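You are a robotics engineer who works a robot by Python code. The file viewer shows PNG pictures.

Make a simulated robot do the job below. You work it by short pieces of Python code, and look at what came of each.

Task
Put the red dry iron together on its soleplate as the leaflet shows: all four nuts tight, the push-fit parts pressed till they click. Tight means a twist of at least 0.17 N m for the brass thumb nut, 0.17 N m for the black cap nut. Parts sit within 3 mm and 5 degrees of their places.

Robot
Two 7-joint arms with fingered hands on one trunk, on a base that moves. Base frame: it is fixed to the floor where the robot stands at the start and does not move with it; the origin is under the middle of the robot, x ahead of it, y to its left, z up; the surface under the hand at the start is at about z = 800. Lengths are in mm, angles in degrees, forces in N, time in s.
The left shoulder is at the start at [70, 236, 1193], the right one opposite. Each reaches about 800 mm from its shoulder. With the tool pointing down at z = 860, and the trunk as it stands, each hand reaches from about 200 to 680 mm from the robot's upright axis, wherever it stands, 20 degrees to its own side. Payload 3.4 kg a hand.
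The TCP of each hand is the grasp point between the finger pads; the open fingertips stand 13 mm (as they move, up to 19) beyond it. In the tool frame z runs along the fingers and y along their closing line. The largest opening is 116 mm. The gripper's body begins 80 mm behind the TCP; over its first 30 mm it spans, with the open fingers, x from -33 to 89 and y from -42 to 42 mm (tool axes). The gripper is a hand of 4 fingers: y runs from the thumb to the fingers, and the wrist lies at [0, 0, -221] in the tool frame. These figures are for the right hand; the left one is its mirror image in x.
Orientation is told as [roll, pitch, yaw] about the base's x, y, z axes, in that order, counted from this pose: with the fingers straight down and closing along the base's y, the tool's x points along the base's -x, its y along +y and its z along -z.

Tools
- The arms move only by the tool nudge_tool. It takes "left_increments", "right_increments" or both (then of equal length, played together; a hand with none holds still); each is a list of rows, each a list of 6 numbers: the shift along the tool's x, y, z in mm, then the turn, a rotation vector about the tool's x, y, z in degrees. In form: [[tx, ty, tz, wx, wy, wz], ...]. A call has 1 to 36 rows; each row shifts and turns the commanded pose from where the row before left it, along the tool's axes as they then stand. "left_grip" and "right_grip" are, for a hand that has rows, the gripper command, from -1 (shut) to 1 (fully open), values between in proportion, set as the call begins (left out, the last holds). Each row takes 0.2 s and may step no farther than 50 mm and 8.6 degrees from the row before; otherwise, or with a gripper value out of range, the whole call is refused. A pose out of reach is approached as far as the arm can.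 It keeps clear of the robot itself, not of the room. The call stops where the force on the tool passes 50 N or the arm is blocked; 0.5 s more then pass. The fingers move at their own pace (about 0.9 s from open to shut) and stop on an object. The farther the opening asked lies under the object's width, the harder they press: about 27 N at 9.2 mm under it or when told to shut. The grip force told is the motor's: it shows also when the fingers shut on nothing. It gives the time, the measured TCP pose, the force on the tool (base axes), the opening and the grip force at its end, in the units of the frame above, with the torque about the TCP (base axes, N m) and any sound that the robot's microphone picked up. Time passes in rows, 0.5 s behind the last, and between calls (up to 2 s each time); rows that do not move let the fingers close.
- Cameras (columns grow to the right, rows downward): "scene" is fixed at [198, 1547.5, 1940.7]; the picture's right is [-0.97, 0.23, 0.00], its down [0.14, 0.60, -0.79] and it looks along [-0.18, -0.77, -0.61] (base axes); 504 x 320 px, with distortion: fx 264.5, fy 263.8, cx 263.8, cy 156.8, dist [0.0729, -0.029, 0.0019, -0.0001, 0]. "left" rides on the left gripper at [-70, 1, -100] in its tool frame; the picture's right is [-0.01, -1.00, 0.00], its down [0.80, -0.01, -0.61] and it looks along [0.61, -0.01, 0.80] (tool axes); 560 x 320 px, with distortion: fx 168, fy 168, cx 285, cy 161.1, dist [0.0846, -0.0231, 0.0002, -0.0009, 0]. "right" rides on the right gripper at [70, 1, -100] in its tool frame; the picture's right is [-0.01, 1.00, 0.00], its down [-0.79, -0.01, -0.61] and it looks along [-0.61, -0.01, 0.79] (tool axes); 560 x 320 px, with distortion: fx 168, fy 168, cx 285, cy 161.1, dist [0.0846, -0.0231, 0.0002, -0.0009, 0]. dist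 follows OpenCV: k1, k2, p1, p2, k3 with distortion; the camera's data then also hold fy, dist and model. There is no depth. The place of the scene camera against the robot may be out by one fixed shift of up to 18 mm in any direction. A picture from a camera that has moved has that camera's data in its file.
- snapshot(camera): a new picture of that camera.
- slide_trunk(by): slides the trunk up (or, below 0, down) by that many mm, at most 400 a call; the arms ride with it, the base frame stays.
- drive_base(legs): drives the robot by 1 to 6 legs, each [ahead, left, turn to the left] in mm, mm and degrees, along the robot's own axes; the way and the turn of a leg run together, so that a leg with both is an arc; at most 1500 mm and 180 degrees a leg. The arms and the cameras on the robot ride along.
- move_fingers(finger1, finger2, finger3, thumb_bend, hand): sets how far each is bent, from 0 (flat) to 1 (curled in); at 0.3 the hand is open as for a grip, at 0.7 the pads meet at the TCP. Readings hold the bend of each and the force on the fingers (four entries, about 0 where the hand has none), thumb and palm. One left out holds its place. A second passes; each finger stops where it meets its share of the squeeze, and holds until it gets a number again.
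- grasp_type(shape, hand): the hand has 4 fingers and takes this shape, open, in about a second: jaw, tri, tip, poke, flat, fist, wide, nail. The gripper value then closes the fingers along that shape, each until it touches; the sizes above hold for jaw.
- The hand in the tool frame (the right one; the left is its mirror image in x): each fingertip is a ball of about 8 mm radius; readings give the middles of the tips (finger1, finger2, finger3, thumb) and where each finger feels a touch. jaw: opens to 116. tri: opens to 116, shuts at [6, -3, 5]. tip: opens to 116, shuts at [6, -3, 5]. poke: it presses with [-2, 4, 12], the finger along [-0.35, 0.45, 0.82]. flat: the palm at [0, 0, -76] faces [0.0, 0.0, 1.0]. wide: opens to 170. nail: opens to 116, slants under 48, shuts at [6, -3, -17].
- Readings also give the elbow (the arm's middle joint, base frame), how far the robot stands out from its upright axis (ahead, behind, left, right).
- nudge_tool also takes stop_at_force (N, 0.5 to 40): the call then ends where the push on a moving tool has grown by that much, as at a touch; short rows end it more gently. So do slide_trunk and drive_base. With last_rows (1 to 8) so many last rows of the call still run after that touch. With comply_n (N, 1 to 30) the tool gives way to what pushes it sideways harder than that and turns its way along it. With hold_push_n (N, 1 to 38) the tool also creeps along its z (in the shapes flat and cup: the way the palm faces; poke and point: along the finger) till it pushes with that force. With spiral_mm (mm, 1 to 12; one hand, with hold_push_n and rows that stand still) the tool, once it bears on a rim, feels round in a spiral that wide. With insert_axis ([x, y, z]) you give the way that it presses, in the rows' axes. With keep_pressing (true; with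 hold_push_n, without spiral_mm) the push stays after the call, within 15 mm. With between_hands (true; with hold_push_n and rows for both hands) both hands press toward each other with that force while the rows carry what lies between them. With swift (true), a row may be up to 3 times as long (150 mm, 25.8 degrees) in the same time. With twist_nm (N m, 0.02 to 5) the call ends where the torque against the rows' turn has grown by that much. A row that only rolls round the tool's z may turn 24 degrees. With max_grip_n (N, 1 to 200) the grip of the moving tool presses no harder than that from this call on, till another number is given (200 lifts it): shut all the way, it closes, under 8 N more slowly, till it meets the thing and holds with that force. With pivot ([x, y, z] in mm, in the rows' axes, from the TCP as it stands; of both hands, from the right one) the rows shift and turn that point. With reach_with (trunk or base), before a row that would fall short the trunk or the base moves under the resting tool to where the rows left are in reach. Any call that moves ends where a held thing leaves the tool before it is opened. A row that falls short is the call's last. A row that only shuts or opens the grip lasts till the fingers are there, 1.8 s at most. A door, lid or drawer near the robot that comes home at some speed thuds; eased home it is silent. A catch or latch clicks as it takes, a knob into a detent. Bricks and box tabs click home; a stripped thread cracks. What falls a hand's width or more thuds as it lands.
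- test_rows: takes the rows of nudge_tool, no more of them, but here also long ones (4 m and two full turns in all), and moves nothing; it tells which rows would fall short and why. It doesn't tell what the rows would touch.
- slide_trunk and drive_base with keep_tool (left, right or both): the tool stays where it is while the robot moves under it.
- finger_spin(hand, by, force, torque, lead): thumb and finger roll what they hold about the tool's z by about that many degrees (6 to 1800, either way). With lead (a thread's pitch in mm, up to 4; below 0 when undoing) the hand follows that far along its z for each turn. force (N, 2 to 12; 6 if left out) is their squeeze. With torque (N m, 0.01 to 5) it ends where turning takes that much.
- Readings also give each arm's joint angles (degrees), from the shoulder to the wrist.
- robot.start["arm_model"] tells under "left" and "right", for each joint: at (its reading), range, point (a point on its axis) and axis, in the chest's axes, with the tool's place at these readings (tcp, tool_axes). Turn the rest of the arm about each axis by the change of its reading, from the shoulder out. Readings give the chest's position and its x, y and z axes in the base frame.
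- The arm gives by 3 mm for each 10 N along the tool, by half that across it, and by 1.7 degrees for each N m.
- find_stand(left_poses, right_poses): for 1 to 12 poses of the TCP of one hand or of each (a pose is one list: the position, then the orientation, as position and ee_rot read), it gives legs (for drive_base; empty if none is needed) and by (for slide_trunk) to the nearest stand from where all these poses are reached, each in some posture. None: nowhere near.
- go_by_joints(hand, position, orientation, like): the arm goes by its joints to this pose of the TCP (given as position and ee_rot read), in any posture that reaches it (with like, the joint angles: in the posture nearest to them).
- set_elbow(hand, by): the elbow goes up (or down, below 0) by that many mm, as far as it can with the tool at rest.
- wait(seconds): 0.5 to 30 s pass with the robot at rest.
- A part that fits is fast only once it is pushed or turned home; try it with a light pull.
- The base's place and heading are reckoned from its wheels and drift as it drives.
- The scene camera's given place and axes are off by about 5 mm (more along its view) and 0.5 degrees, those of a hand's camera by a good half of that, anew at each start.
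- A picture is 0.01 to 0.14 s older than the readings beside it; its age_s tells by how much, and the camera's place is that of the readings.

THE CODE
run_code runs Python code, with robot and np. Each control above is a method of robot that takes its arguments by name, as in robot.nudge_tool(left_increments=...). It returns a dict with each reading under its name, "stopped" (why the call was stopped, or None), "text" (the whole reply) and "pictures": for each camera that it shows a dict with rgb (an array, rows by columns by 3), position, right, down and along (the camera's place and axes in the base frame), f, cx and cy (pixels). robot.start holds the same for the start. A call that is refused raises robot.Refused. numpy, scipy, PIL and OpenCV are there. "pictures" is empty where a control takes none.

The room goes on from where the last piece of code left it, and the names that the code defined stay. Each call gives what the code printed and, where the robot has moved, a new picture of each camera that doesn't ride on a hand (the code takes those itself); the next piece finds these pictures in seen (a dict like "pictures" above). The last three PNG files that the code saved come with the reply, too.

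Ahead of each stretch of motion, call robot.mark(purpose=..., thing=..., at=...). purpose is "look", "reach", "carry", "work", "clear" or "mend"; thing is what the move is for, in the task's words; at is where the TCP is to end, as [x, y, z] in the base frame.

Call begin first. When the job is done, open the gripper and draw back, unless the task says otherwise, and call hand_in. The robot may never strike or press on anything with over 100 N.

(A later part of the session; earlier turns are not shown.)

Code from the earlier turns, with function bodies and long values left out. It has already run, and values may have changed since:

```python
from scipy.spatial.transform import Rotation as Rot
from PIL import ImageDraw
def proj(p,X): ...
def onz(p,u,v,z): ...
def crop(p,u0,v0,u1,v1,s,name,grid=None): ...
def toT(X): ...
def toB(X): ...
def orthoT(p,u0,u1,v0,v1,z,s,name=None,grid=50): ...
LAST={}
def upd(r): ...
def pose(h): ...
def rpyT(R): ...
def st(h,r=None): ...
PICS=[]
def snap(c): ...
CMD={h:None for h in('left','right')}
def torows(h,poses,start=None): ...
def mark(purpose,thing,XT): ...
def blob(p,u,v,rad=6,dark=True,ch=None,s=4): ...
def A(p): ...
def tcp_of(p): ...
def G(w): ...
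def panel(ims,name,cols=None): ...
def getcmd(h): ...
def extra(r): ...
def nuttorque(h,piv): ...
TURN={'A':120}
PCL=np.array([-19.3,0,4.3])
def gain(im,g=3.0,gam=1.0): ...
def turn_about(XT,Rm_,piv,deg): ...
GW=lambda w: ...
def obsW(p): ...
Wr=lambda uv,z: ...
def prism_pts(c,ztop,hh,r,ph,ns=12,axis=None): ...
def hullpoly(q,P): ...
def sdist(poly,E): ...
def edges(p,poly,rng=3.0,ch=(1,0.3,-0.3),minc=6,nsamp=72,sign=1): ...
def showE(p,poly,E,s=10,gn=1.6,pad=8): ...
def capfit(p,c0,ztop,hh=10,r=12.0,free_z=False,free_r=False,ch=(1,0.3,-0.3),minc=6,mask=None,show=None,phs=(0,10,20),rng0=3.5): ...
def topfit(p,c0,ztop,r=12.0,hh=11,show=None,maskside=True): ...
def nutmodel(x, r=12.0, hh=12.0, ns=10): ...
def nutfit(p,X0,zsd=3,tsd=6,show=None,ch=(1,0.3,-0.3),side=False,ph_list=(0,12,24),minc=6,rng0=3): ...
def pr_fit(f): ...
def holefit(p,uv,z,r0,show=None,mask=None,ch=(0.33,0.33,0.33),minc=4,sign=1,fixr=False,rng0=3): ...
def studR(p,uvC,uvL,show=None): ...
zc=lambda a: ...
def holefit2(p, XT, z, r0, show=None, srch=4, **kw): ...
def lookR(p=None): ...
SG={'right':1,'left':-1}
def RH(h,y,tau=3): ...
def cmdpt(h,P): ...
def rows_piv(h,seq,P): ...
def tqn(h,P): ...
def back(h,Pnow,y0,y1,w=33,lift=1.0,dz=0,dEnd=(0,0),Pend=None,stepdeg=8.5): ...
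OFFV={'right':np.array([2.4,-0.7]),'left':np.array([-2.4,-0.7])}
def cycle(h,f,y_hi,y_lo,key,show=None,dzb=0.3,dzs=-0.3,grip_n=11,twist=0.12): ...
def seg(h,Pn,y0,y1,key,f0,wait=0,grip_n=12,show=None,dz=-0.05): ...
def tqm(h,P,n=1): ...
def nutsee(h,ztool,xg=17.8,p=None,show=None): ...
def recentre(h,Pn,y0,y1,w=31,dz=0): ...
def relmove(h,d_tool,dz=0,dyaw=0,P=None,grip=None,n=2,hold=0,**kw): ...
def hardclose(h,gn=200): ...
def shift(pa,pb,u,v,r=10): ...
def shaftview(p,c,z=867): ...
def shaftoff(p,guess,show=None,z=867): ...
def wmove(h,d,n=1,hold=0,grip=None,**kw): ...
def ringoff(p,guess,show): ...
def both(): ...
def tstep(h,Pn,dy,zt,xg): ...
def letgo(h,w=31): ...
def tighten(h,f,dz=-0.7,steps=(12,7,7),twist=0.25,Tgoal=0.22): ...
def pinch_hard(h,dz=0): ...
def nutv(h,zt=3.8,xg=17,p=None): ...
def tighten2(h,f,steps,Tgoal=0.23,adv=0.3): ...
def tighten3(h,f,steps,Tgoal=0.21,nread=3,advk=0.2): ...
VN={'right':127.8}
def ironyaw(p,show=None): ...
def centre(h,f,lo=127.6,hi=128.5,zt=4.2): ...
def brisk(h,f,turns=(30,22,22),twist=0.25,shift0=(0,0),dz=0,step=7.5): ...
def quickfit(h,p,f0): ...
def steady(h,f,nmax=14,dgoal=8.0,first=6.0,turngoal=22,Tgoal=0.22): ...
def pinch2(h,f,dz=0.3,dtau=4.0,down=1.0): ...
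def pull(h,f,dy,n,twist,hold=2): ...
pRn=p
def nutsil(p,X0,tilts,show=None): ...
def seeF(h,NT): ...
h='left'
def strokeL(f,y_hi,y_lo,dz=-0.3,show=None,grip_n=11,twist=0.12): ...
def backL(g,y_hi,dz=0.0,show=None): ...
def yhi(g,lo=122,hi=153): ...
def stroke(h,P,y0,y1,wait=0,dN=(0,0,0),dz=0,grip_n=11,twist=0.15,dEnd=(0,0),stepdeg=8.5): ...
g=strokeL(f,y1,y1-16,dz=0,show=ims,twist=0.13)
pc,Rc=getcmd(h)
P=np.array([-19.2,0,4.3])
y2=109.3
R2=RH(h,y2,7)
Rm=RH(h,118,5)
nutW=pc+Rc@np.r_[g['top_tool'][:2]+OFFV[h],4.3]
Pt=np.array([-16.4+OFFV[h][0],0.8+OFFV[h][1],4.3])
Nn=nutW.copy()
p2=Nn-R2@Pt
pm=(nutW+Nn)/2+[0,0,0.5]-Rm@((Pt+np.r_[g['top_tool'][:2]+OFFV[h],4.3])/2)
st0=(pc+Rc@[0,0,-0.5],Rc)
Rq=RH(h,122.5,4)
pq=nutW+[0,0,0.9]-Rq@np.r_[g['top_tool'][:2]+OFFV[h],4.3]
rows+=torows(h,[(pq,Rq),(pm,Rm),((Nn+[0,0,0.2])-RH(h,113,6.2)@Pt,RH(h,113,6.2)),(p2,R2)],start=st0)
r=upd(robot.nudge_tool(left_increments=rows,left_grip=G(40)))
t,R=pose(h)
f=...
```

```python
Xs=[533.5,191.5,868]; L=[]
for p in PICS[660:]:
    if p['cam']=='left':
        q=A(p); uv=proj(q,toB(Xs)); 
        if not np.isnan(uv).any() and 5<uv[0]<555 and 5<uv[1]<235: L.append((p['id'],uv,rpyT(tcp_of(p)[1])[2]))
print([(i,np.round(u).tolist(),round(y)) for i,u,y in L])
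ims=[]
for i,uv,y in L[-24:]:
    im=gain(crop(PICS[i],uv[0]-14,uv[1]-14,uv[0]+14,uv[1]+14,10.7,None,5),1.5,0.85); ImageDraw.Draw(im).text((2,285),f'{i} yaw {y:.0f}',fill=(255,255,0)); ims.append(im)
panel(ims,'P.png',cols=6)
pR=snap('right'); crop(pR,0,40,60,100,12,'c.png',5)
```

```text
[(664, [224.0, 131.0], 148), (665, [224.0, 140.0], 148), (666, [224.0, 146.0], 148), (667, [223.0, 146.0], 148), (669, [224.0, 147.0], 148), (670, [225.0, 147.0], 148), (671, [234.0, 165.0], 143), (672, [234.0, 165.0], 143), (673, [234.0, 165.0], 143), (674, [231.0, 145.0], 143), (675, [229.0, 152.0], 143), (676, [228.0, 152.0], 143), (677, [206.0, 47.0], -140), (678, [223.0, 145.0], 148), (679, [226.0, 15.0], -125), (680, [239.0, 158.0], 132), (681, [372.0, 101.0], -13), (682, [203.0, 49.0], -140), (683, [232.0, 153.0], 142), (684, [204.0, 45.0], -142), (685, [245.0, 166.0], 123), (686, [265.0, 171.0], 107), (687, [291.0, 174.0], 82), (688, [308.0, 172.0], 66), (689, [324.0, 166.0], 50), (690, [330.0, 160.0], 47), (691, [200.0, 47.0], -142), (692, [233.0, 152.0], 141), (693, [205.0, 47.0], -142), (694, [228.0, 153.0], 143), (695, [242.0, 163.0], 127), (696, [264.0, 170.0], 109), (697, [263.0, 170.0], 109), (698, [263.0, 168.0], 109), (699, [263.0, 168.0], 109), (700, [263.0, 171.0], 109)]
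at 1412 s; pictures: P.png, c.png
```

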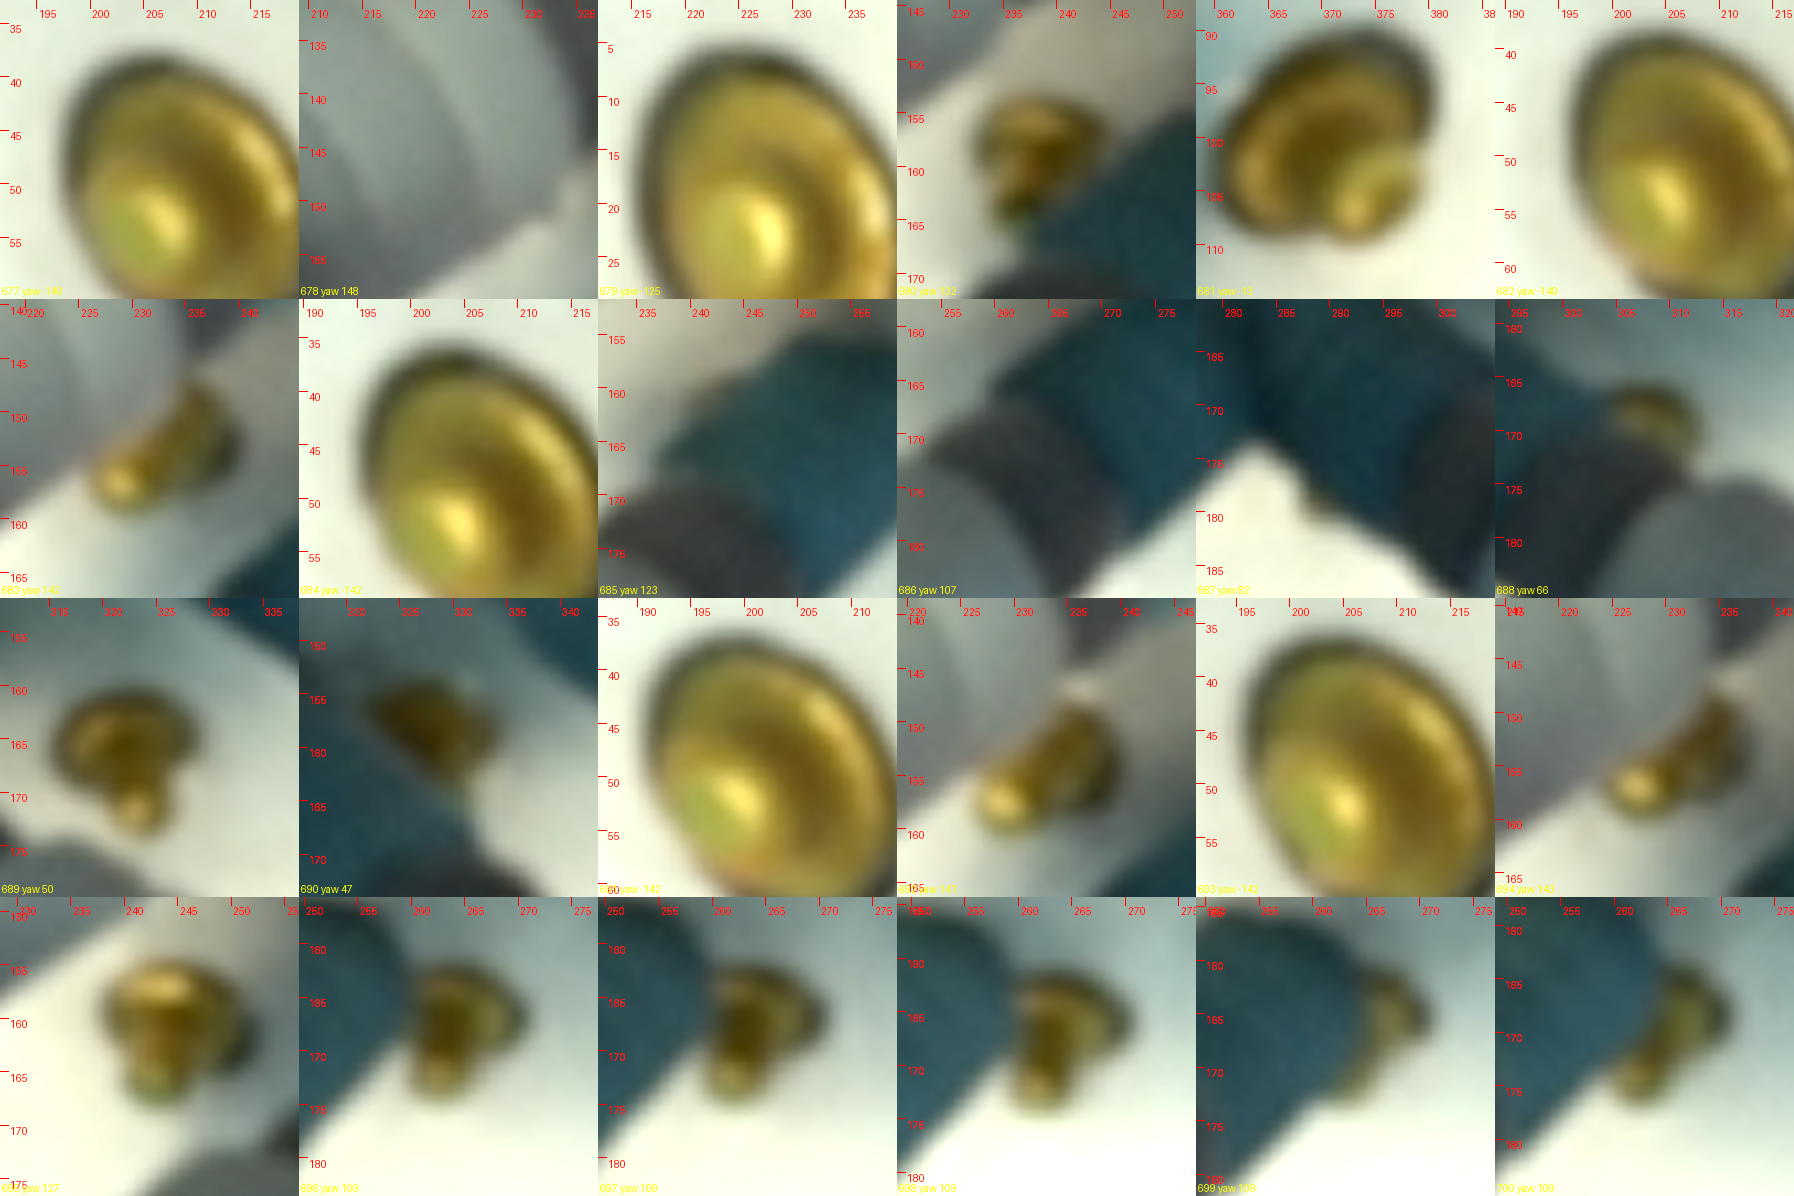

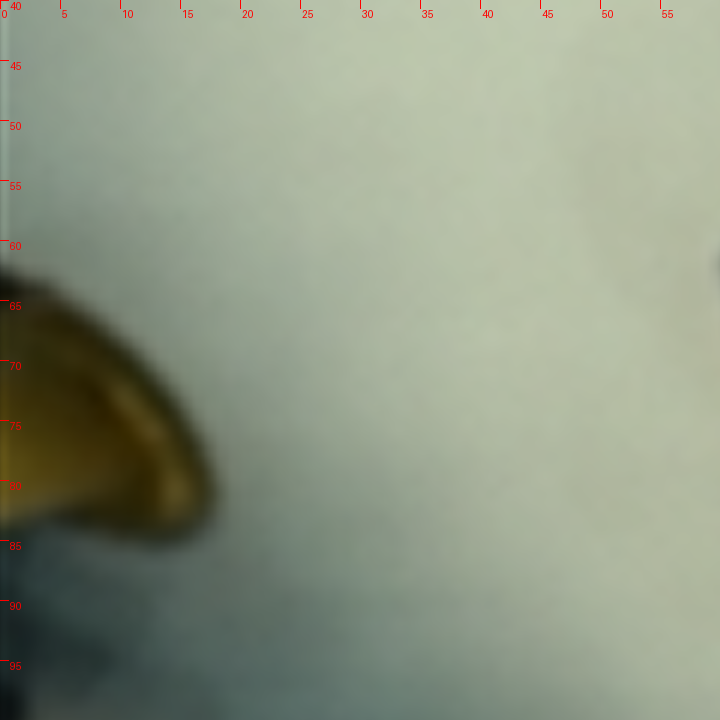

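```python
ims=[]
for i in (677,679,681,682,684,691,693,689,695):
    p=PICS[i]
    try:
        print(i,end=' '); ringoff(p,[533.5,191.5],ims); ImageDraw.Draw(ims[-1]).text((2,400),str(i),fill=(255,0,0))
    except Exception as e: print(e)
print('pRn',end=' '); ringoff(pRn,[531.9,196],ims)
panel([i.resize((380,380)) for i in ims],'P.png',cols=5)
ims=[]
for i in (696,697,698):
    p=PICS[i]; q=A(p); Hf=holefit2(p,[535.8,274.5],867,5.6); Hl=holefit2(p,[501.5,160],867,4.3); t,R=tcp_of(p); n_=nutsee(h,6,xg=14.5,p=p); print(i,Hf,Hl,n_['x'][:3], Hf[:2]-n_['x'][:2])
```

```text
677 hole [534.9 194.2   6.8] shaft off -0.9 0.1
679 hole [534.9 194.3   6.7] shaft off -0.7 0.0
681 hole [534.1 192.7   6.7] shaft off -1.1 -0.3
682 hole [533.5 194.2   6.7] shaft off -0.8 -0.1
684 hole [534.8 194.1   6.7] shaft off -0.3 0.0
691 hole [534.7 193.3   6.7] shaft off -0.7 -0.1
693 hole [534.8 193.3   6.7] shaft off -0.7 0.0
689 hole [531.6 192.3   6.4] shaft off 0.1 0.2
695 hole [534.5 194.6   6.6] shaft off -0.3 0.1
pRn hole [531.9 196.    6.7] shaft off -0.6 -0.3
   nut tool [-14.5, 0.4, 6.3] tilt [-1.0, -1.1] phase 35.9 rel 34.7 0.016 72
696 [535.4 276.8   5.5] [500.2 163.7   5.7] [535.3 250.2 876.5] [ 0.1 26.6]
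   nut tool [-14.7, 0.6, 6.2] tilt [-0.7, -1.5] phase 0.3 rel 34.9 0.014 73
697 [535.6 276.9   5.5] [499.7 163.3   5.5] [535.1 250.3 876.6] [ 0.6 26.6]
   nut tool [-14.3, 0.8, 7.7] tilt [-0.1, -2.3] phase 0.2 rel 34.8 0.014 74
698 [536.6 275.8   5.5] [500.7 162.8   4.7] [536.  248.8 875.7] [ 0.6 27. ]
at 1412 s; pictures: P.png
```

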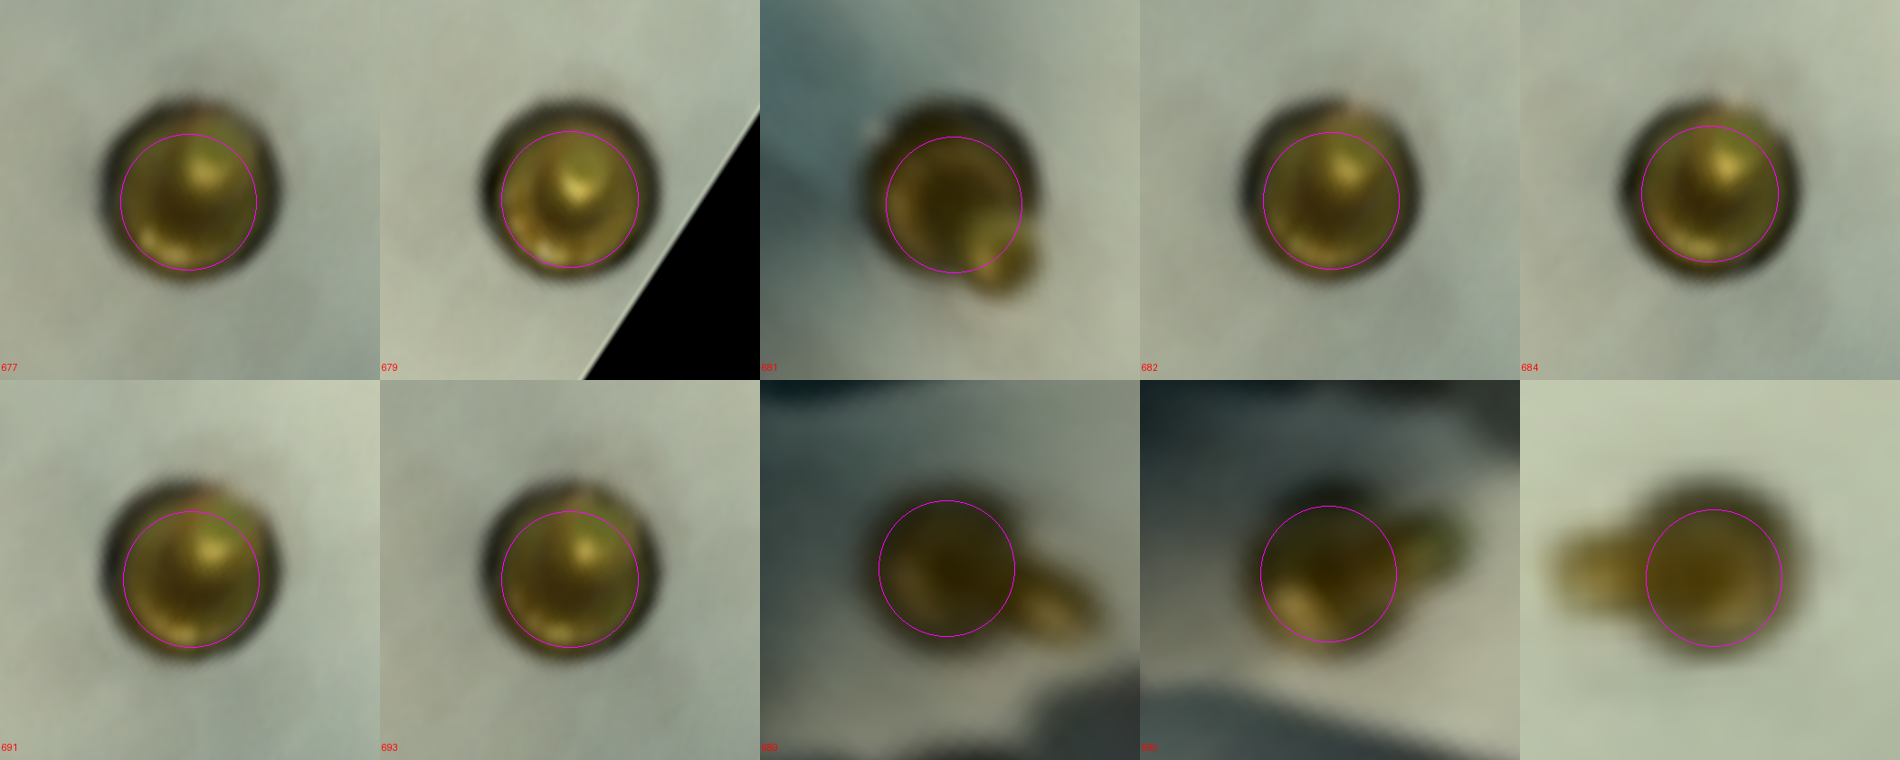

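```python
mark('work','front black cap nut',toT(pose(h)[0]))
print('T0',nuttorque(h,np.r_[f['top_tool'][:2]+OFFV[h],4.3]))
f=pull(h,f,10,3,0.10,hold=1); print(f['top_tool'],LAST['left_fingertips'])
```

```text
T0 0.014
1413.2 pull 10 T 0.006 rel -0.1 phase 27.3 v 123.1 F [4.4, 1.5, -0.7] 24.2 22.9 None
[-16.8   0.4   5.3] [[-18.5, 15.7, 4.1], [18.4, 25.4, 5.2], [18.6, -23.1, 3.6], [-19.0, -17.2, 3.6]]
at 1413 s; pictures: scene
```

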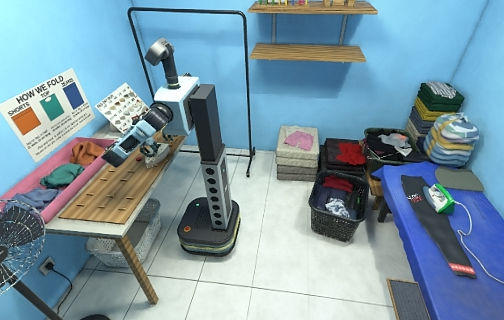

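```python
def rundown(h,f,dy=30,nmax=6,Tstop=0.06,ymin=-140,twist=0.08):
    tot=0
    for i in range(nmax):
        pc,Rc=getcmd(h); Pn=np.r_[f['top_tool'][:2]+OFFV[h],4.3]; y0=rpyT(Rc)[2]; d=min(dy,y0-ymin)
        if d<3: break
        n=int(np.ceil(d/7)); poses=[]; F=np.array(LAST[h+'_force']); Ft=Rc.T@F
        sh=Rc@np.array([np.clip((VN[h]-1-f['uv'][1])*0.25,-0.5,0.5)*SG[h],np.clip(Ft[1]*0.12,-0.7,0.7),0]); sh[2]=np.clip((F[2]-0.5)*0.1,-0.1,0.4)
        for k in range(1,n+1):
            Rn_=Rot.from_euler('z',-d*k/n,degrees=True).as_matrix()@Rc; poses.append((pc+Rc@Pn-Rn_@Pn+sh*k/n,Rn_))
        r=upd(robot.nudge_tool(**{h+'_increments':torows(h,poses,start=(pc,Rc))},twist_nm=twist)); CMD[h]=None; T0=nuttorque(h,Pn); extra(r); F=np.array(LAST[h+'_force'])
        rel0=f['rel']; y_=f['yaw']; f=quickfit(h,snap(h),f); dn=(y_-f['yaw'])-(f['rel']-rel0); tot+=dn; TURN['F']+=dn; t,R=pose(h)
        print(LAST['clock'],'yaw',round(f['yaw'],1),'T',T0,'rel',round(f['rel'],1),'turned',round(tot),'uv',f['uv'].round(1),'F',np.round(R.T@F,1).tolist(),LAST[h+'_finger forces'],'z',toT(t+R@Pn)[2].round(1),f['n'],r['stopped'])
        if r['stopped'] or T0>Tstop or abs(f['uv'][1]-VN[h]+1)>2.6 or np.hypot(*F[:2])>8 or 'heard' in r['text']: break
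    return f
f=rundown(h,f,nmax=4)
crop(f['p'],235,75,335,175,8,'c.png',5)
```

```text
1414.8 yaw 69.5 T 0.038 rel 0.5 turned 29 uv [287.1 122.5] F [5.8, -0.3, -1.2] [23.2, 0.0, 0.0, 0.0, 23.5, 0.0] z 876.6 67 None
1416.6 yaw 41.9 T 0.063 rel 17.3 turned 40 uv [287.  123.3] F [0.6, -0.7, -1.3] [23.6, 0.0, 0.1, 0.1, 23.3, 0.1] z 877.1 45 stopped in row 5 (left hand): the torque grew by the amount asked; the commanded pose is now the measured one
at 1417 s; pictures: scene, c.png
```

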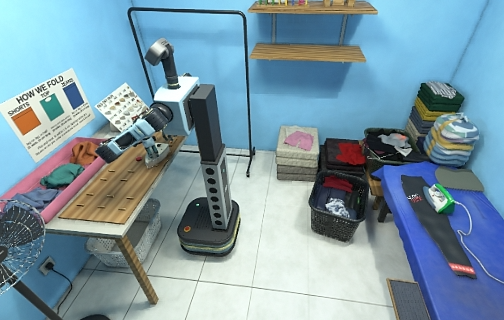

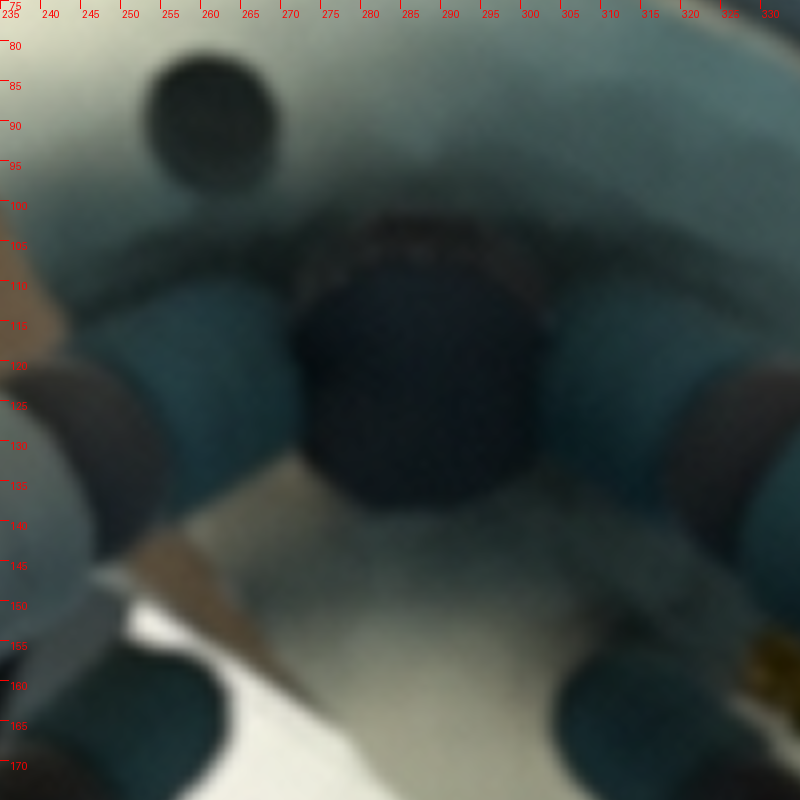

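```python
def plateoff(p,zt,xg,dz=0):
    q=A(p); t,R=tcp_of(p)
    import io,contextlib
    with contextlib.redirect_stdout(io.StringIO()): n_=nutsee(h,zt,xg=xg,p=p)
    uv=proj(q,toB(n_['x'][:3])); N_=toT(onz(q,*uv,879+dz)); Hf=holefit2(p,N_[:2]+[0.3,23.8],867,5.5)
    print(p['id'],'yaw',round(n_['yaw']),'hole-nut',(Hf[:2]-N_[:2]).round(2),'r',Hf[2].round(2),n_['cost'],n_['n'])
for i,zt,xg,dz in ((678,2.5,16.9,3),(680,2.6,15.8,2.5),(683,3.6,17.1,2),(685,4.2,15.5,1.4),(687,3.8,15.4,1.3),(688,4.4,13.9,1.3),(689,5,12.2,1.3),(690,5,17.4,1.3),(692,4.2,17.1,.8),(694,4.6,16.6,.2),(695,5.4,18.3,.2),(696,6.3,14.5,.2),(697,6.2,14.7,.2),(698,7.5,14.3,.2),(699,6.7,16.2,.2),(700,5.7,16.7,.2)):
    try: plateoff(PICS[i],zt,xg,dz)
    except Exception as e: print(i,e)
for p in PICS[701:]:
    if p['cam']=='left': plateoff(p,5.3,16.5,0.1)
```

```text
678 yaw 148 hole-nut [-0.6 24.8] r 5.55 0.013 76
680 yaw 132 hole-nut [-0.3 25.2] r 5.65 0.009 75
683 yaw 142 hole-nut [-0.1 24.7] r 5.52 0.013 75
685 yaw 123 hole-nut [-0.4 25.1] r 5.61 0.01 75
687 yaw 82 hole-nut [ 1.8 25.4] r 5.93 0.014 66
688 yaw 66 hole-nut [ 1.  25.5] r 6.02 0.009 56
689 yaw 50 hole-nut [ 0.6 25. ] r 5.65 0.011 33
690 yaw 47 hole-nut [ 0.4 24.6] r 5.6 0.017 59
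692 yaw 141 hole-nut [-0.2 24.8] r 5.58 0.012 76
694 yaw 143 hole-nut [-0.  24.7] r 5.56 0.012 76
695 yaw 127 hole-nut [ 0.4 24.6] r 5.59 0.015 74
696 yaw 109 hole-nut [ 0.8 25. ] r 5.55 0.016 72
697 yaw 109 hole-nut [ 1.1 25. ] r 5.53 0.014 73
698 yaw 109 hole-nut [ 1.3 24.9] r 5.5 0.013 72
699 yaw 109 hole-nut [ 1.1 24.9] r 5.55 0.018 73
700 yaw 109 hole-nut [ 1.  25.1] r 5.68 0.015 72
702 yaw 99 hole-nut [ 1.2 25.4] r 5.74 0.019 75
703 yaw 69 hole-nut [ 1.8 25.3] r 5.99 0.014 68
704 yaw 42 hole-nut [ 2.1 24.7] r 5.57 0.021 45
at 1417 s; pictures: none, as the robot has not moved
```

```python
mark('mend','front black cap nut',toT(pose(h)[0])+[13,-5,0])
ph0=f['x'][5]
f=pull(h,f,-24,4,None,hold=0); print(f['top_tool'])
if abs(f['uv'][1]-124)<3.2 and np.hypot(*LAST['left_force'][:2])<8:
    f=pull(h,f,-26,4,None,hold=0); print(f['top_tool'],ph0,f['x'][5])
crop(f['p'],235,75,335,185,8,'c.png',5)
```

```text
1417.9 pull -24 T -0.211 rel 5.1 phase 34.5 v 125.7 F [0.0, 1.1, -0.6] 26.8 25.0 None
[-15.   -0.4   5.2]
1419.3 pull -26 T -0.158 rel 8.8 phase 28.0 v 125.2 F [0.8, -0.0, -1.6] 23.9 23.4 None
[-15.4  -0.3   5. ] 23.1630682206382 27.989536482853268
at 1419 s; pictures: scene, c.png
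```

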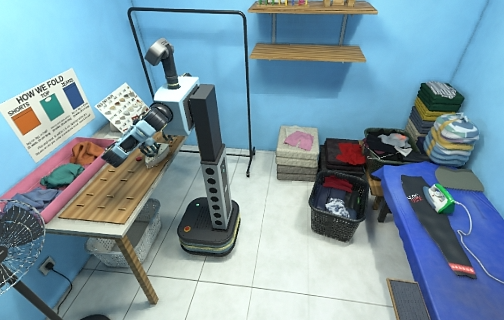

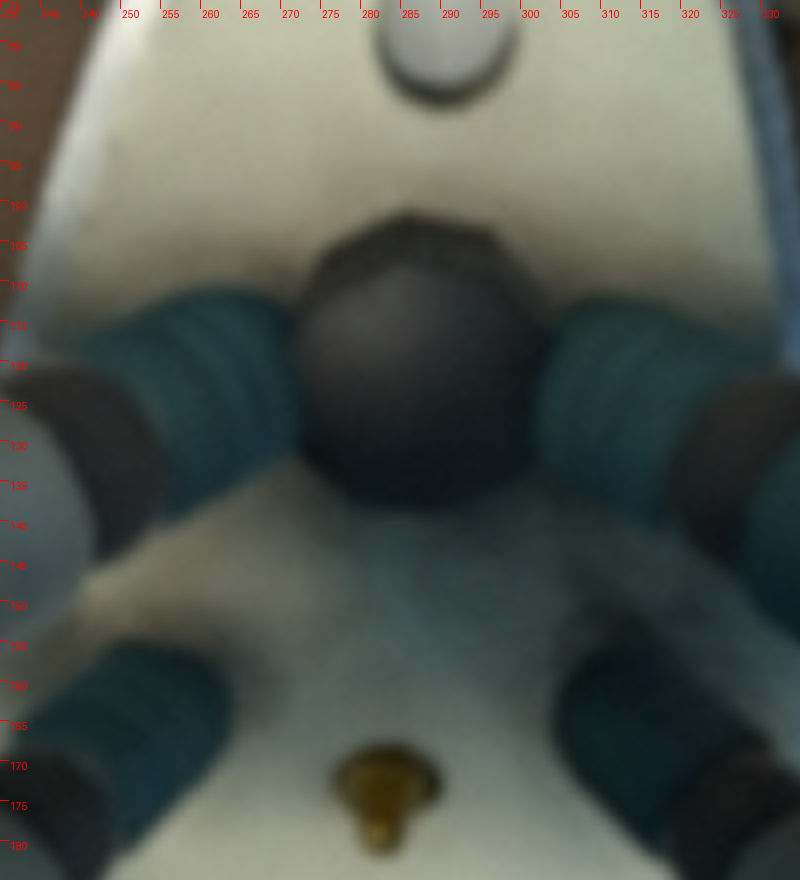

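```python
print(LAST['left_torque'],LAST['left_force'],LAST['left_touch'],LAST['left_finger forces'],LAST['left_fingertips'])
ims=[];ims2=[]
for p in [x for x in PICS[700:] if x['cam']=='left']:
    t,R=tcp_of(p); q=A(p); im=gain(crop(p,262,95,312,145,6,None,5),3.0,0.7); ImageDraw.Draw(im).text((2,285),f"{p['id']} yaw {rpyT(R)[2]:.0f}",fill=(255,255,0)); ims.append(im)
    n_=nutsee(h,5.3,xg=16,p=p); c=toT(onz(q,*proj(q,toB(n_['x'][:3])),879))
    ims2.append(gain(orthoT(q,c[0]-15,c[0]+15,c[1]-15,c[1]+15,879,10,None,0),3,0.7))
panel(ims+ims2,'P.png',cols=len(ims))
```

```text
[-0.03, -0.05, -0.16] [-0.2, -0.7, 1.6] [[-18.0, 11.1, 2.9], None, None, [-18.5, -13.5, 2.7]] [23.9, 0.1, 0.0, 0.0, 23.4, 0.0] [[-19.5, 15.3, 3.5], [18.4, 25.4, 5.2], [18.6, -23.1, 3.6], [-17.9, -17.5, 4.3]]
   nut tool [-16.7, 0.2, 5.6] tilt [-0.8, -1.4] phase 0.3 rel 35.1 0.015 72
   nut tool [-16.9, 0.4, 5.2] tilt [-0.7, -1.7] phase 27.2 rel 35.7 0.019 75
   nut tool [-17.3, -0.2, 5.2] tilt [-0.1, 0.6] phase 33.9 rel 0.5 0.015 67
   nut tool [-15.1, -0.2, 5.6] tilt [0.4, -0.3] phase 19.2 rel 13.3 0.022 44
   nut tool [-15.1, -0.4, 5.2] tilt [-0.0, -0.1] phase 34.9 rel 5.5 0.015 57
   nut tool [-15.4, -0.3, 5.1] tilt [-0.5, -1.2] phase 27.8 rel 8.6 0.016 68
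at 1419 s; pictures: P.png
```

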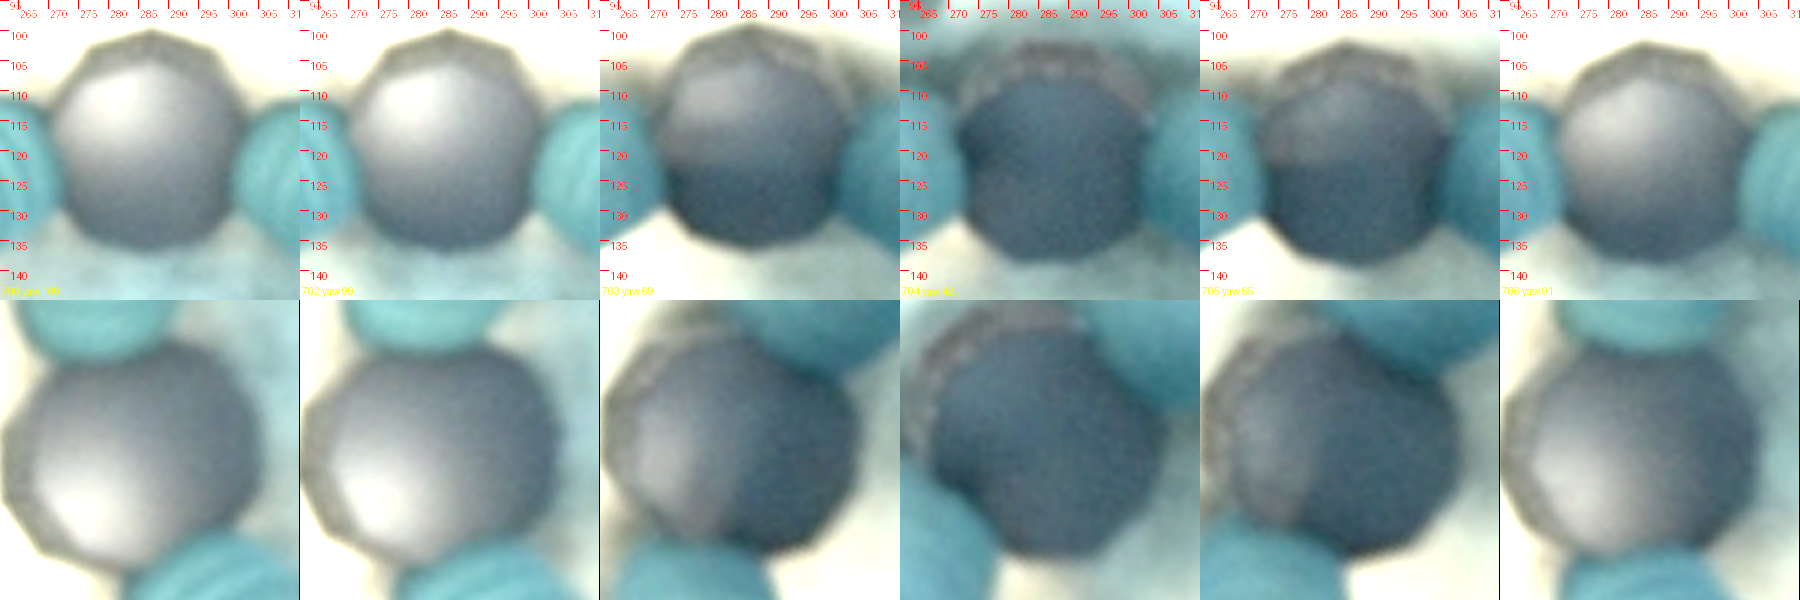

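```python
for k in range(2):
    f=pull(h,f,-8,2,None,hold=0); print(f['top_tool'],LAST['left_touch'],LAST['left_torque'])
    if abs(f['uv'][1]-124.5)>3 or np.hypot(*LAST['left_force'][:2])>8: break
```

```text
1420.4 pull -8 T -0.102 rel 12.1 phase 3.4 v 125.6 F [1.1, -2.2, -1.3] 23.2 24.3 None
[-15.3  -0.3   4.5] [[-18.4, 10.4, 2.3], None, None, [-19.5, -12.5, 2.6]] [0.06, -0.08, -0.14]
1421.4 pull -8 T -0.051 rel 11.0 phase 10.6 v 125.4 F [1.0, -2.9, 0.1] 23.1 25.0 None
[-15.4  -0.3   4.6] [[-17.3, 11.4, 2.9], None, None, [-19.1, -13.4, 3.8]] [-0.05, -0.04, -0.1]
at 1421 s; pictures: scene
```

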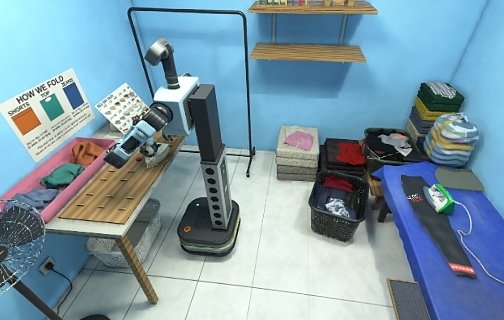

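```python
f=pull(h,f,-15,3,None,hold=0); print(f['top_tool'])
letgo(h,32)
f=nutv(h,5.0,15.6); plateoff(f['p'],5,15.6,0.15); t,R=pose(h); print(toT(t+R@PCL),cmdpt(h,PCL),LAST['left_fingertips']); crop(f['p'],215,65,335,185,7,'c.png',5)
```

```text
1422.5 pull -15 T -0.11 rel 9.6 phase 24.3 v 125.7 F [3.6, -3.4, -1.0] 22.4 25.6 None
[-15.2  -0.6   4.7]
left t 1423.2 T [540.5 237.3 883.5] rpyT [ -0.4   3.3 122.6] F [ 0.5 -0.9  0.9] Tq [0.05, -0.04, -0.02] w 29.1 ff 0.1 [0.1, 0.0, 0.0, 0.0, 0.9, 0.1] q [45.0, 28.0, -82.0, 120.0, -133.0, 94.0, 120.0] stopped None
   nut tool [-13.9, -2.1, 5.5] tilt [-0.0, -2.3] phase 24.6 rel 9.9 0.012 74
   px [289.7 126.9]
710 yaw 123 hole-nut [ 0.8 24.7] r 5.52 0.012 74
[530.3 253.3 878.1] [530.5 253.3 877.1] [[-19.1, 18.0, 4.6], [19.0, 25.7, 5.5], [18.6, -24.2, 4.0], [-17.6, -20.7, 3.7]]
at 1423 s; pictures: scene, c.png
```

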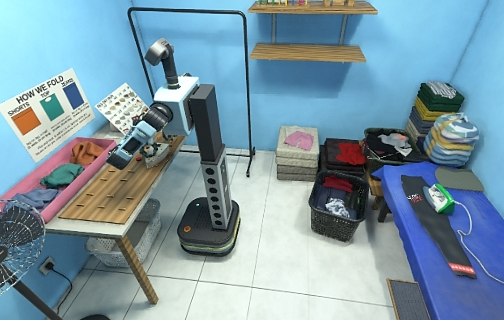

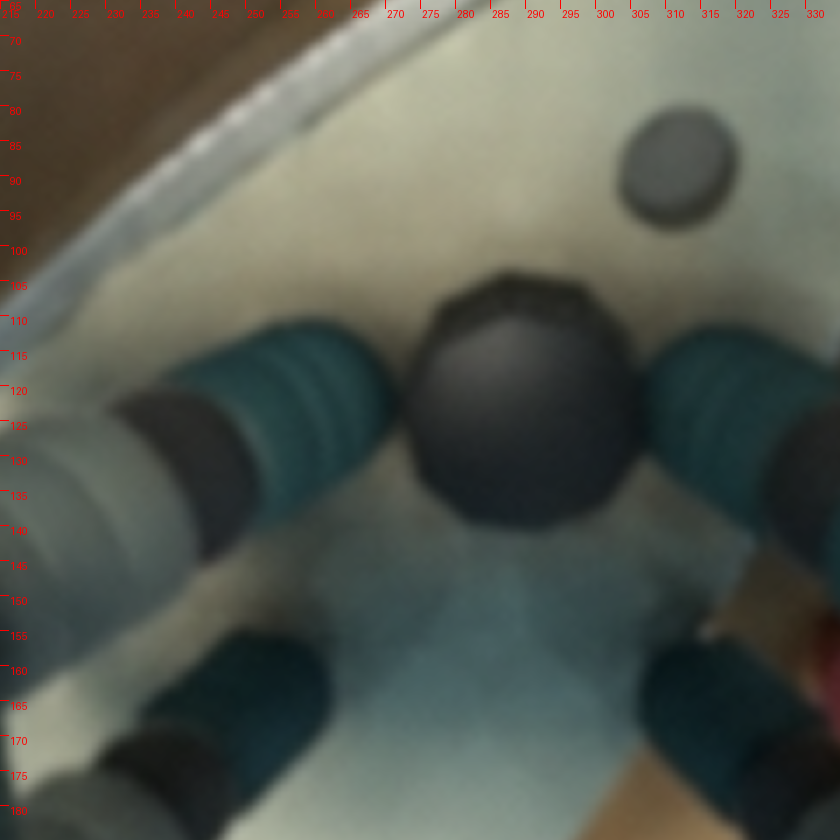

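```python
pc,Rc=getcmd(h); nutW=pc+Rc@np.r_[f['top_tool'][:2]+OFFV[h]+[-0.7,0],4.3]; print(toT(nutW))
y2=132.6; R2=RH(h,y2,7); Pt=np.array([-16.4+OFFV[h][0],0.8+OFFV[h][1],4.3])
Nn=nutW+toB([3.0,0,0]); Nn[2]=878.6
poses=[((nutW+Nn)/2*[1,1,0]+[0,0,878.4]-RH(h,127,5)@((Pt+np.r_[f['top_tool'][:2]+OFFV[h],4.3])/2),RH(h,127,5)),(Nn-R2@Pt,R2)]
mark('mend','white plate',toT(poses[-1][0]))
r=upd(robot.nudge_tool(left_increments=[[0.]*6]+torows(h,poses,start=(pc,Rc)),left_grip=G(35))); CMD[h]=None; st(h); extra(r)
f=nutv(h,6.5,17.5); plateoff(f['p'],6.5,17.5,0.15); t,R=pose(h); print(toT(t+R@PCL),cmdpt(h,PCL),[toT(t+R@np.array(x)) for x in LAST['left_fingertips']]); crop(f['p'],215,65,335,185,7,'c.png',5)
```

```text
[534.7 252.  877.3]
left t 1424.8 T [549.8 239.3 884. ] rpyT [  0.1   6.9 132.4] F [0.1 0.  0.6] Tq [0.02, 0.04, -0.01] w 35.0 ff 0.1 [0.0, 0.0, 0.1, 0.0, 0.0, 0.1] q [43.0, 30.0, -80.0, 122.0, -136.0, 92.0, 128.0] stopped None
   nut tool [-18.0, 3.5, 5.5] tilt [-0.4, -2.1] phase 24.8 rel 0.1 0.019 77
   px [281.8 121.2]
711 yaw 133 hole-nut [ 0.8 24.7] r 5.49 0.019 77
[537.2 253.1 877.4] [536.6 253.2 877.8] [array([519.5, 235.8, 876.3]), array([544.1, 207.4, 881.7]), array([581.7, 241.9, 882.6]), array([556.4, 269.6, 878.3])]
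at 1427 s; pictures: scene, c.png
```

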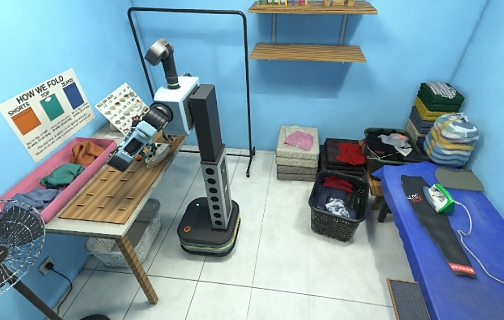

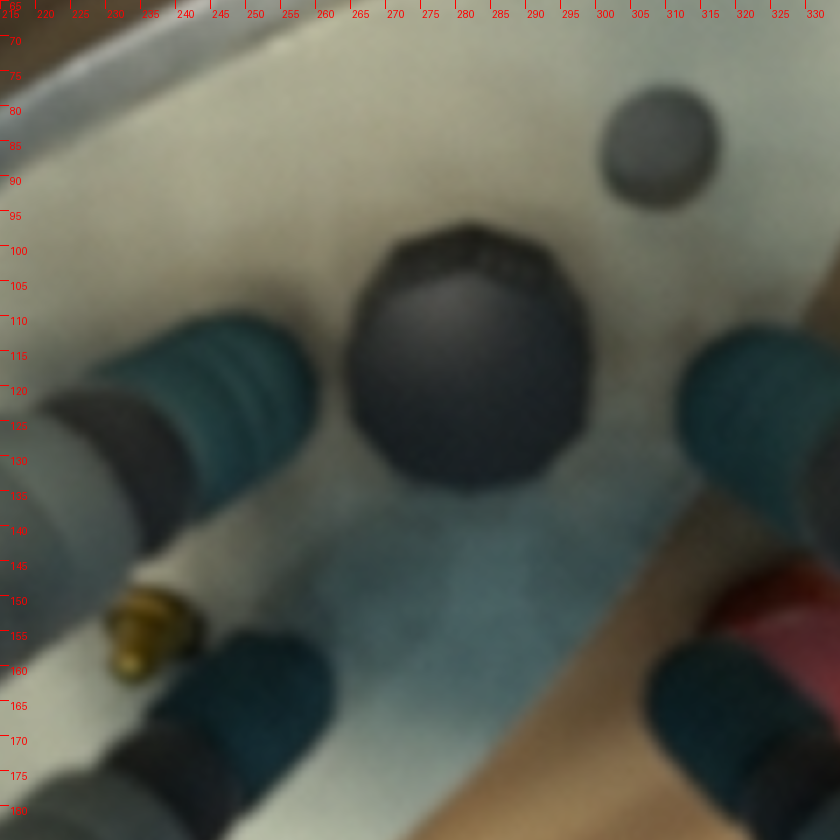

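```python
r=wmove(h,[0,0,-3.0],n=3,stop_at_force=5)
if LAST['left_force'][2]<4.5: r=wmove(h,[0,0,-0.7],n=1)
r=wmove(h,[-3.6,0,0],n=3,hold=1)
f=nutv(h,5.0,16); plateoff(f['p'],5,16,0.15)
```

```text
left t 1430.1 T [548.5 238.5 883.7] rpyT [  0.1   6.9 132.6] F [-0.1  0.1  8.4] Tq [0.08, 0.22, 0.0] w 36.2 ff 0.1 [0.3, 0.1, 0.0, 0.1, 0.2, 0.1] q [43.0, 30.0, -80.0, 121.0, -137.0, 92.0, 128.0] stopped None
left t 1431.2 T [546.7 238.1 883.8] rpyT [ -0.1   6.7 132.7] F [ 0.4  1.1 10.4] Tq [0.2, 0.1, 0.0] w 34.8 ff 0.0 [0.0, 0.1, 0.1, 0.0, 0.0, 0.1] q [43.0, 30.0, -80.0, 122.0, -137.0, 92.0, 128.0] stopped None
   nut tool [-15.4, 0.5, 5.8] tilt [0.6, -2.2] phase 24.9 rel 0.3 0.017 75
   px [286.1 124.6]
712 yaw 133 hole-nut [ 0.4 25.5] r 5.61 0.017 75
at 1431 s; pictures: scene
```

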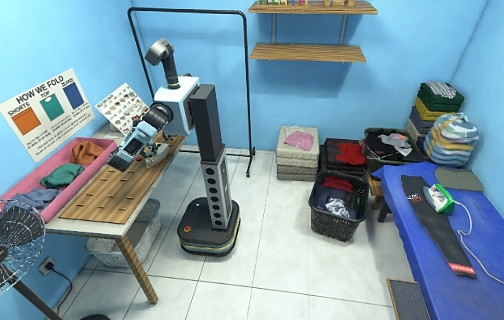

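```python
print(LAST['left_fingertips'],LAST['left_touch'])
ims=[]
for p in (PICS[694],PICS[711],f['p']):
    q=A(p); n_=nutsee(h,5.3,xg=16.5,p=p); c=toT(onz(q,*proj(q,toB(n_['x'][:3])),879)); Hf=holefit2(p,c[:2]+[0.3,24.8],867,5.5); print(c,Hf,n_['x'][:3],n_['B'])
    ims.append(crop(p,215,65,335,185,5,None,5))
panel(ims,'P.png')
```

```text
[[-18.6, 25.6, 5.4], [19.3, 25.7, 4.7], [19.3, -25.3, 3.7], [-18.5, -24.7, 5.2]] [[-22.8, 28.3, 12.2], None, None, None]
   nut tool [-16.6, 0.6, 4.6] tilt [0.7, -1.2] phase 1.5 rel 2.8 0.012 76
[535.8 250.9 879. ] [535.6 275.7   5.6] [536.4 250.3 877.4] [536.7 250.5 865.4]
   nut tool [-18.1, 3.4, 5.5] tilt [-0.6, -2.0] phase 24.9 rel 0.3 0.019 77
[535.9 253.1 879. ] [536.7 277.8   5.5] [536.8 252.  876.7] [537.2 251.9 864.8]
   nut tool [-15.4, 0.4, 5.8] tilt [0.6, -2.2] phase 25.0 rel 0.3 0.016 75
[536.1 250.1 879. ] [536.5 275.6   5.6] [536.3 249.9 878.6] [536.7 250.  866.6]
at 1431 s; pictures: P.png
```

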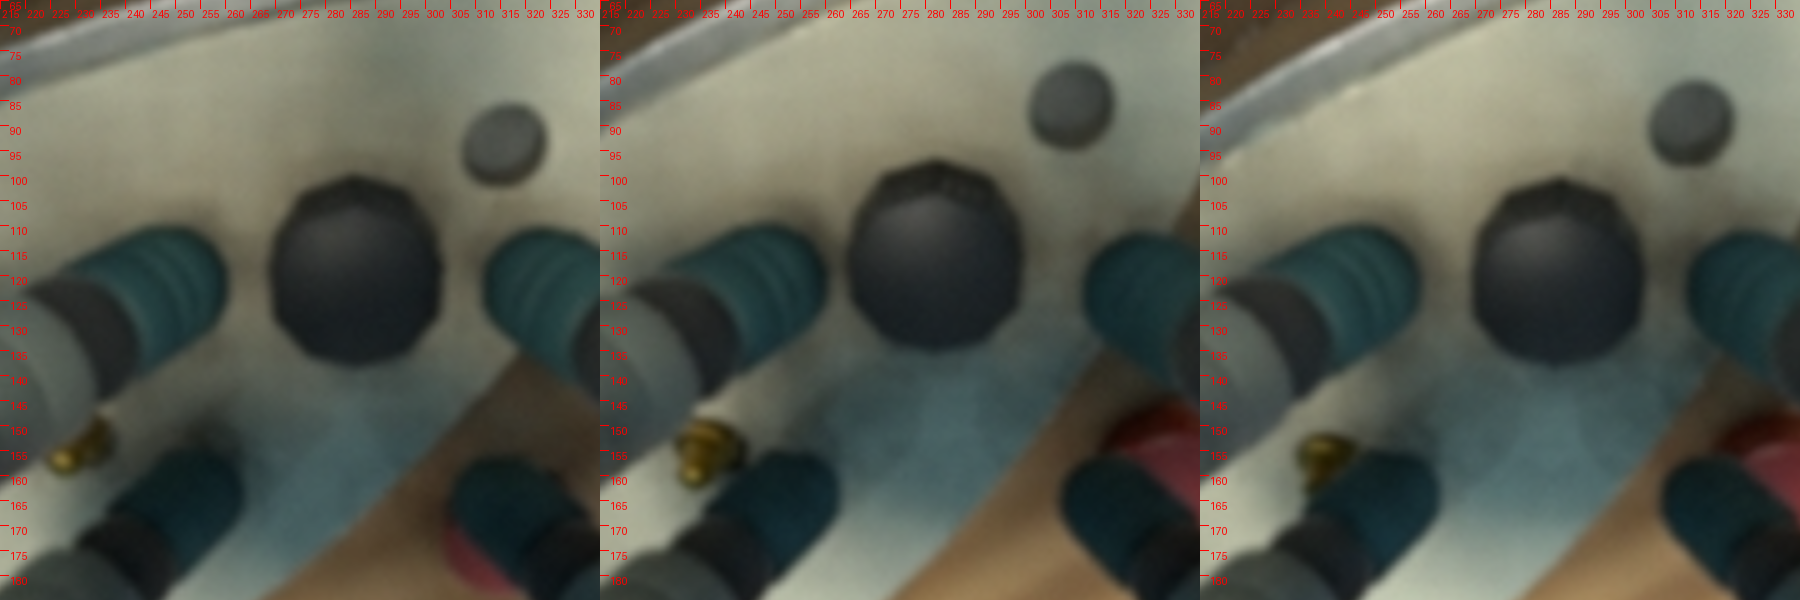

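```python
pc,Rc=getcmd(h); print(toT(pc),toT(pose(h)[0]))
poses=[(pc+toB([-2.8,0,-0.5]),Rc),(pc+toB([-2.8,0,-0.5]),Rc),(pc+toB([-2.8,0,2.0]),Rc),(pc+toB([-2.0,0,4.2]),Rc),(pc+toB([0,0,4.2]),Rc)]
r=upd(robot.nudge_tool(left_increments=torows(h,poses,start=(pc,Rc)))); CMD[h]=None; st(h); extra(r)
f=nutv(h,6.5,15.5); plateoff(f['p'],6.5,15.5,0.15); t,R=pose(h); print(toT(t+R@PCL),cmdpt(h,PCL)); crop(f['p'],215,65,335,185,7,'c.png',5)
```

```text
[545.7 239.6 881.6] [546.7 238.1 883.8]
left t 1434.8 T [545.2 239.2 886.7] rpyT [  0.    6.9 132.6] F [-0.1  0.1  0.2] Tq [-0.01, -0.01, -0.01] w 34.2 ff 0.1 [0.0, 0.0, 0.1, 0.0, 0.0, 0.0] q [44.0, 30.0, -81.0, 122.0, -136.0, 92.0, 129.0] stopped None
   nut tool [-13.2, -0.2, 7.9] tilt [-0.3, -2.1] phase 24.2 rel 35.4 0.015 73
   px [287.  126.2]
713 yaw 133 hole-nut [ 0.6 24.9] r 5.47 0.015 73
[532.6 253.  880.1] [533.1 253.3 879.1]
at 1435 s; pictures: scene, c.png
```

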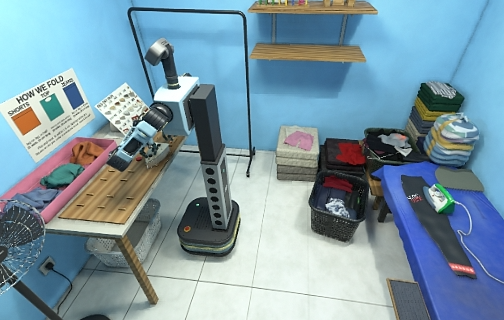

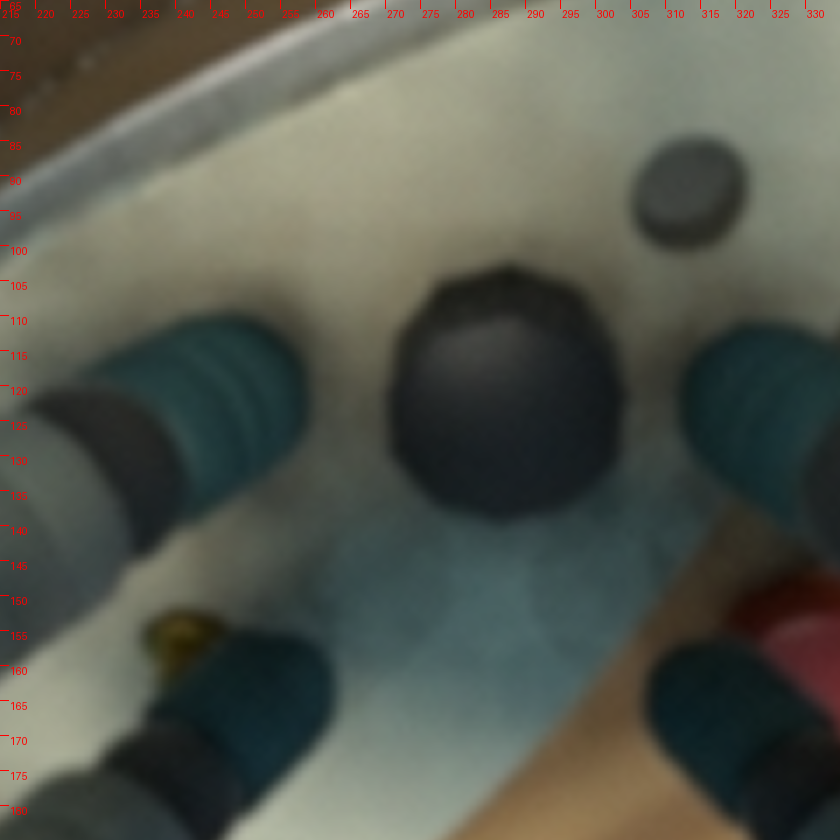

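```python
pR2=snap('right'); rs=[p for p in PICS[659:] if p['cam']=='right']; print([(p['id'],toT(p['position'])) for p in rs])
ims=[]; ims2=[]
for p in rs[1:]:
    q=A(p); Hl=holefit2(p,[500,163],867,4.3); Hr=holefit2(p,[531,108],867,5.6); n_=nutfit(p,[531,135,879],ch=(.3,.4,.3),zsd=1,tsd=1,side=True); N_=toT(onz(q,*proj(q,toB(n_['x'][:3])),879))
    lam=blob(p,300.5,107,12,dark=False,ch=(1,0,-1))
    print(p['id'],'lamp hole',Hl.round(2),'rear hole',Hr.round(2),'nut',N_.round(2),round(n_['x'][5],1),'lamp px',np.round(lam,2))
    im=gain(orthoT(q,520,546,180,206,867,17,None,2),1.8,0.8); ims.append(im)
panel(ims,'P.png')
```

```text
[(660, array([554.9,  36.9, 982.6])), (668, array([555.6,  35.1, 982.3])), (701, array([555.9,  35.7, 982.2])), (714, array([555.2,  36.4, 982.4]))]
668 lamp hole [498.8 162.1   4.5] rear hole [531.2 107.1   5.6] nut [530.9 135.  879. ] 7.3 lamp px [299.5 108.2]
701 lamp hole [498.1 167.4   4.5] rear hole [529.6 111.6   5.6] nut [530.9 135.2 879. ] 10.3 lamp px [299.  108.4]
714 lamp hole [499.  164.7   4.5] rear hole [531.  109.1   5.6] nut [530.4 135.7 879. ] 11.3 lamp px [299.5 108.6]
at 1435 s; pictures: P.png
```

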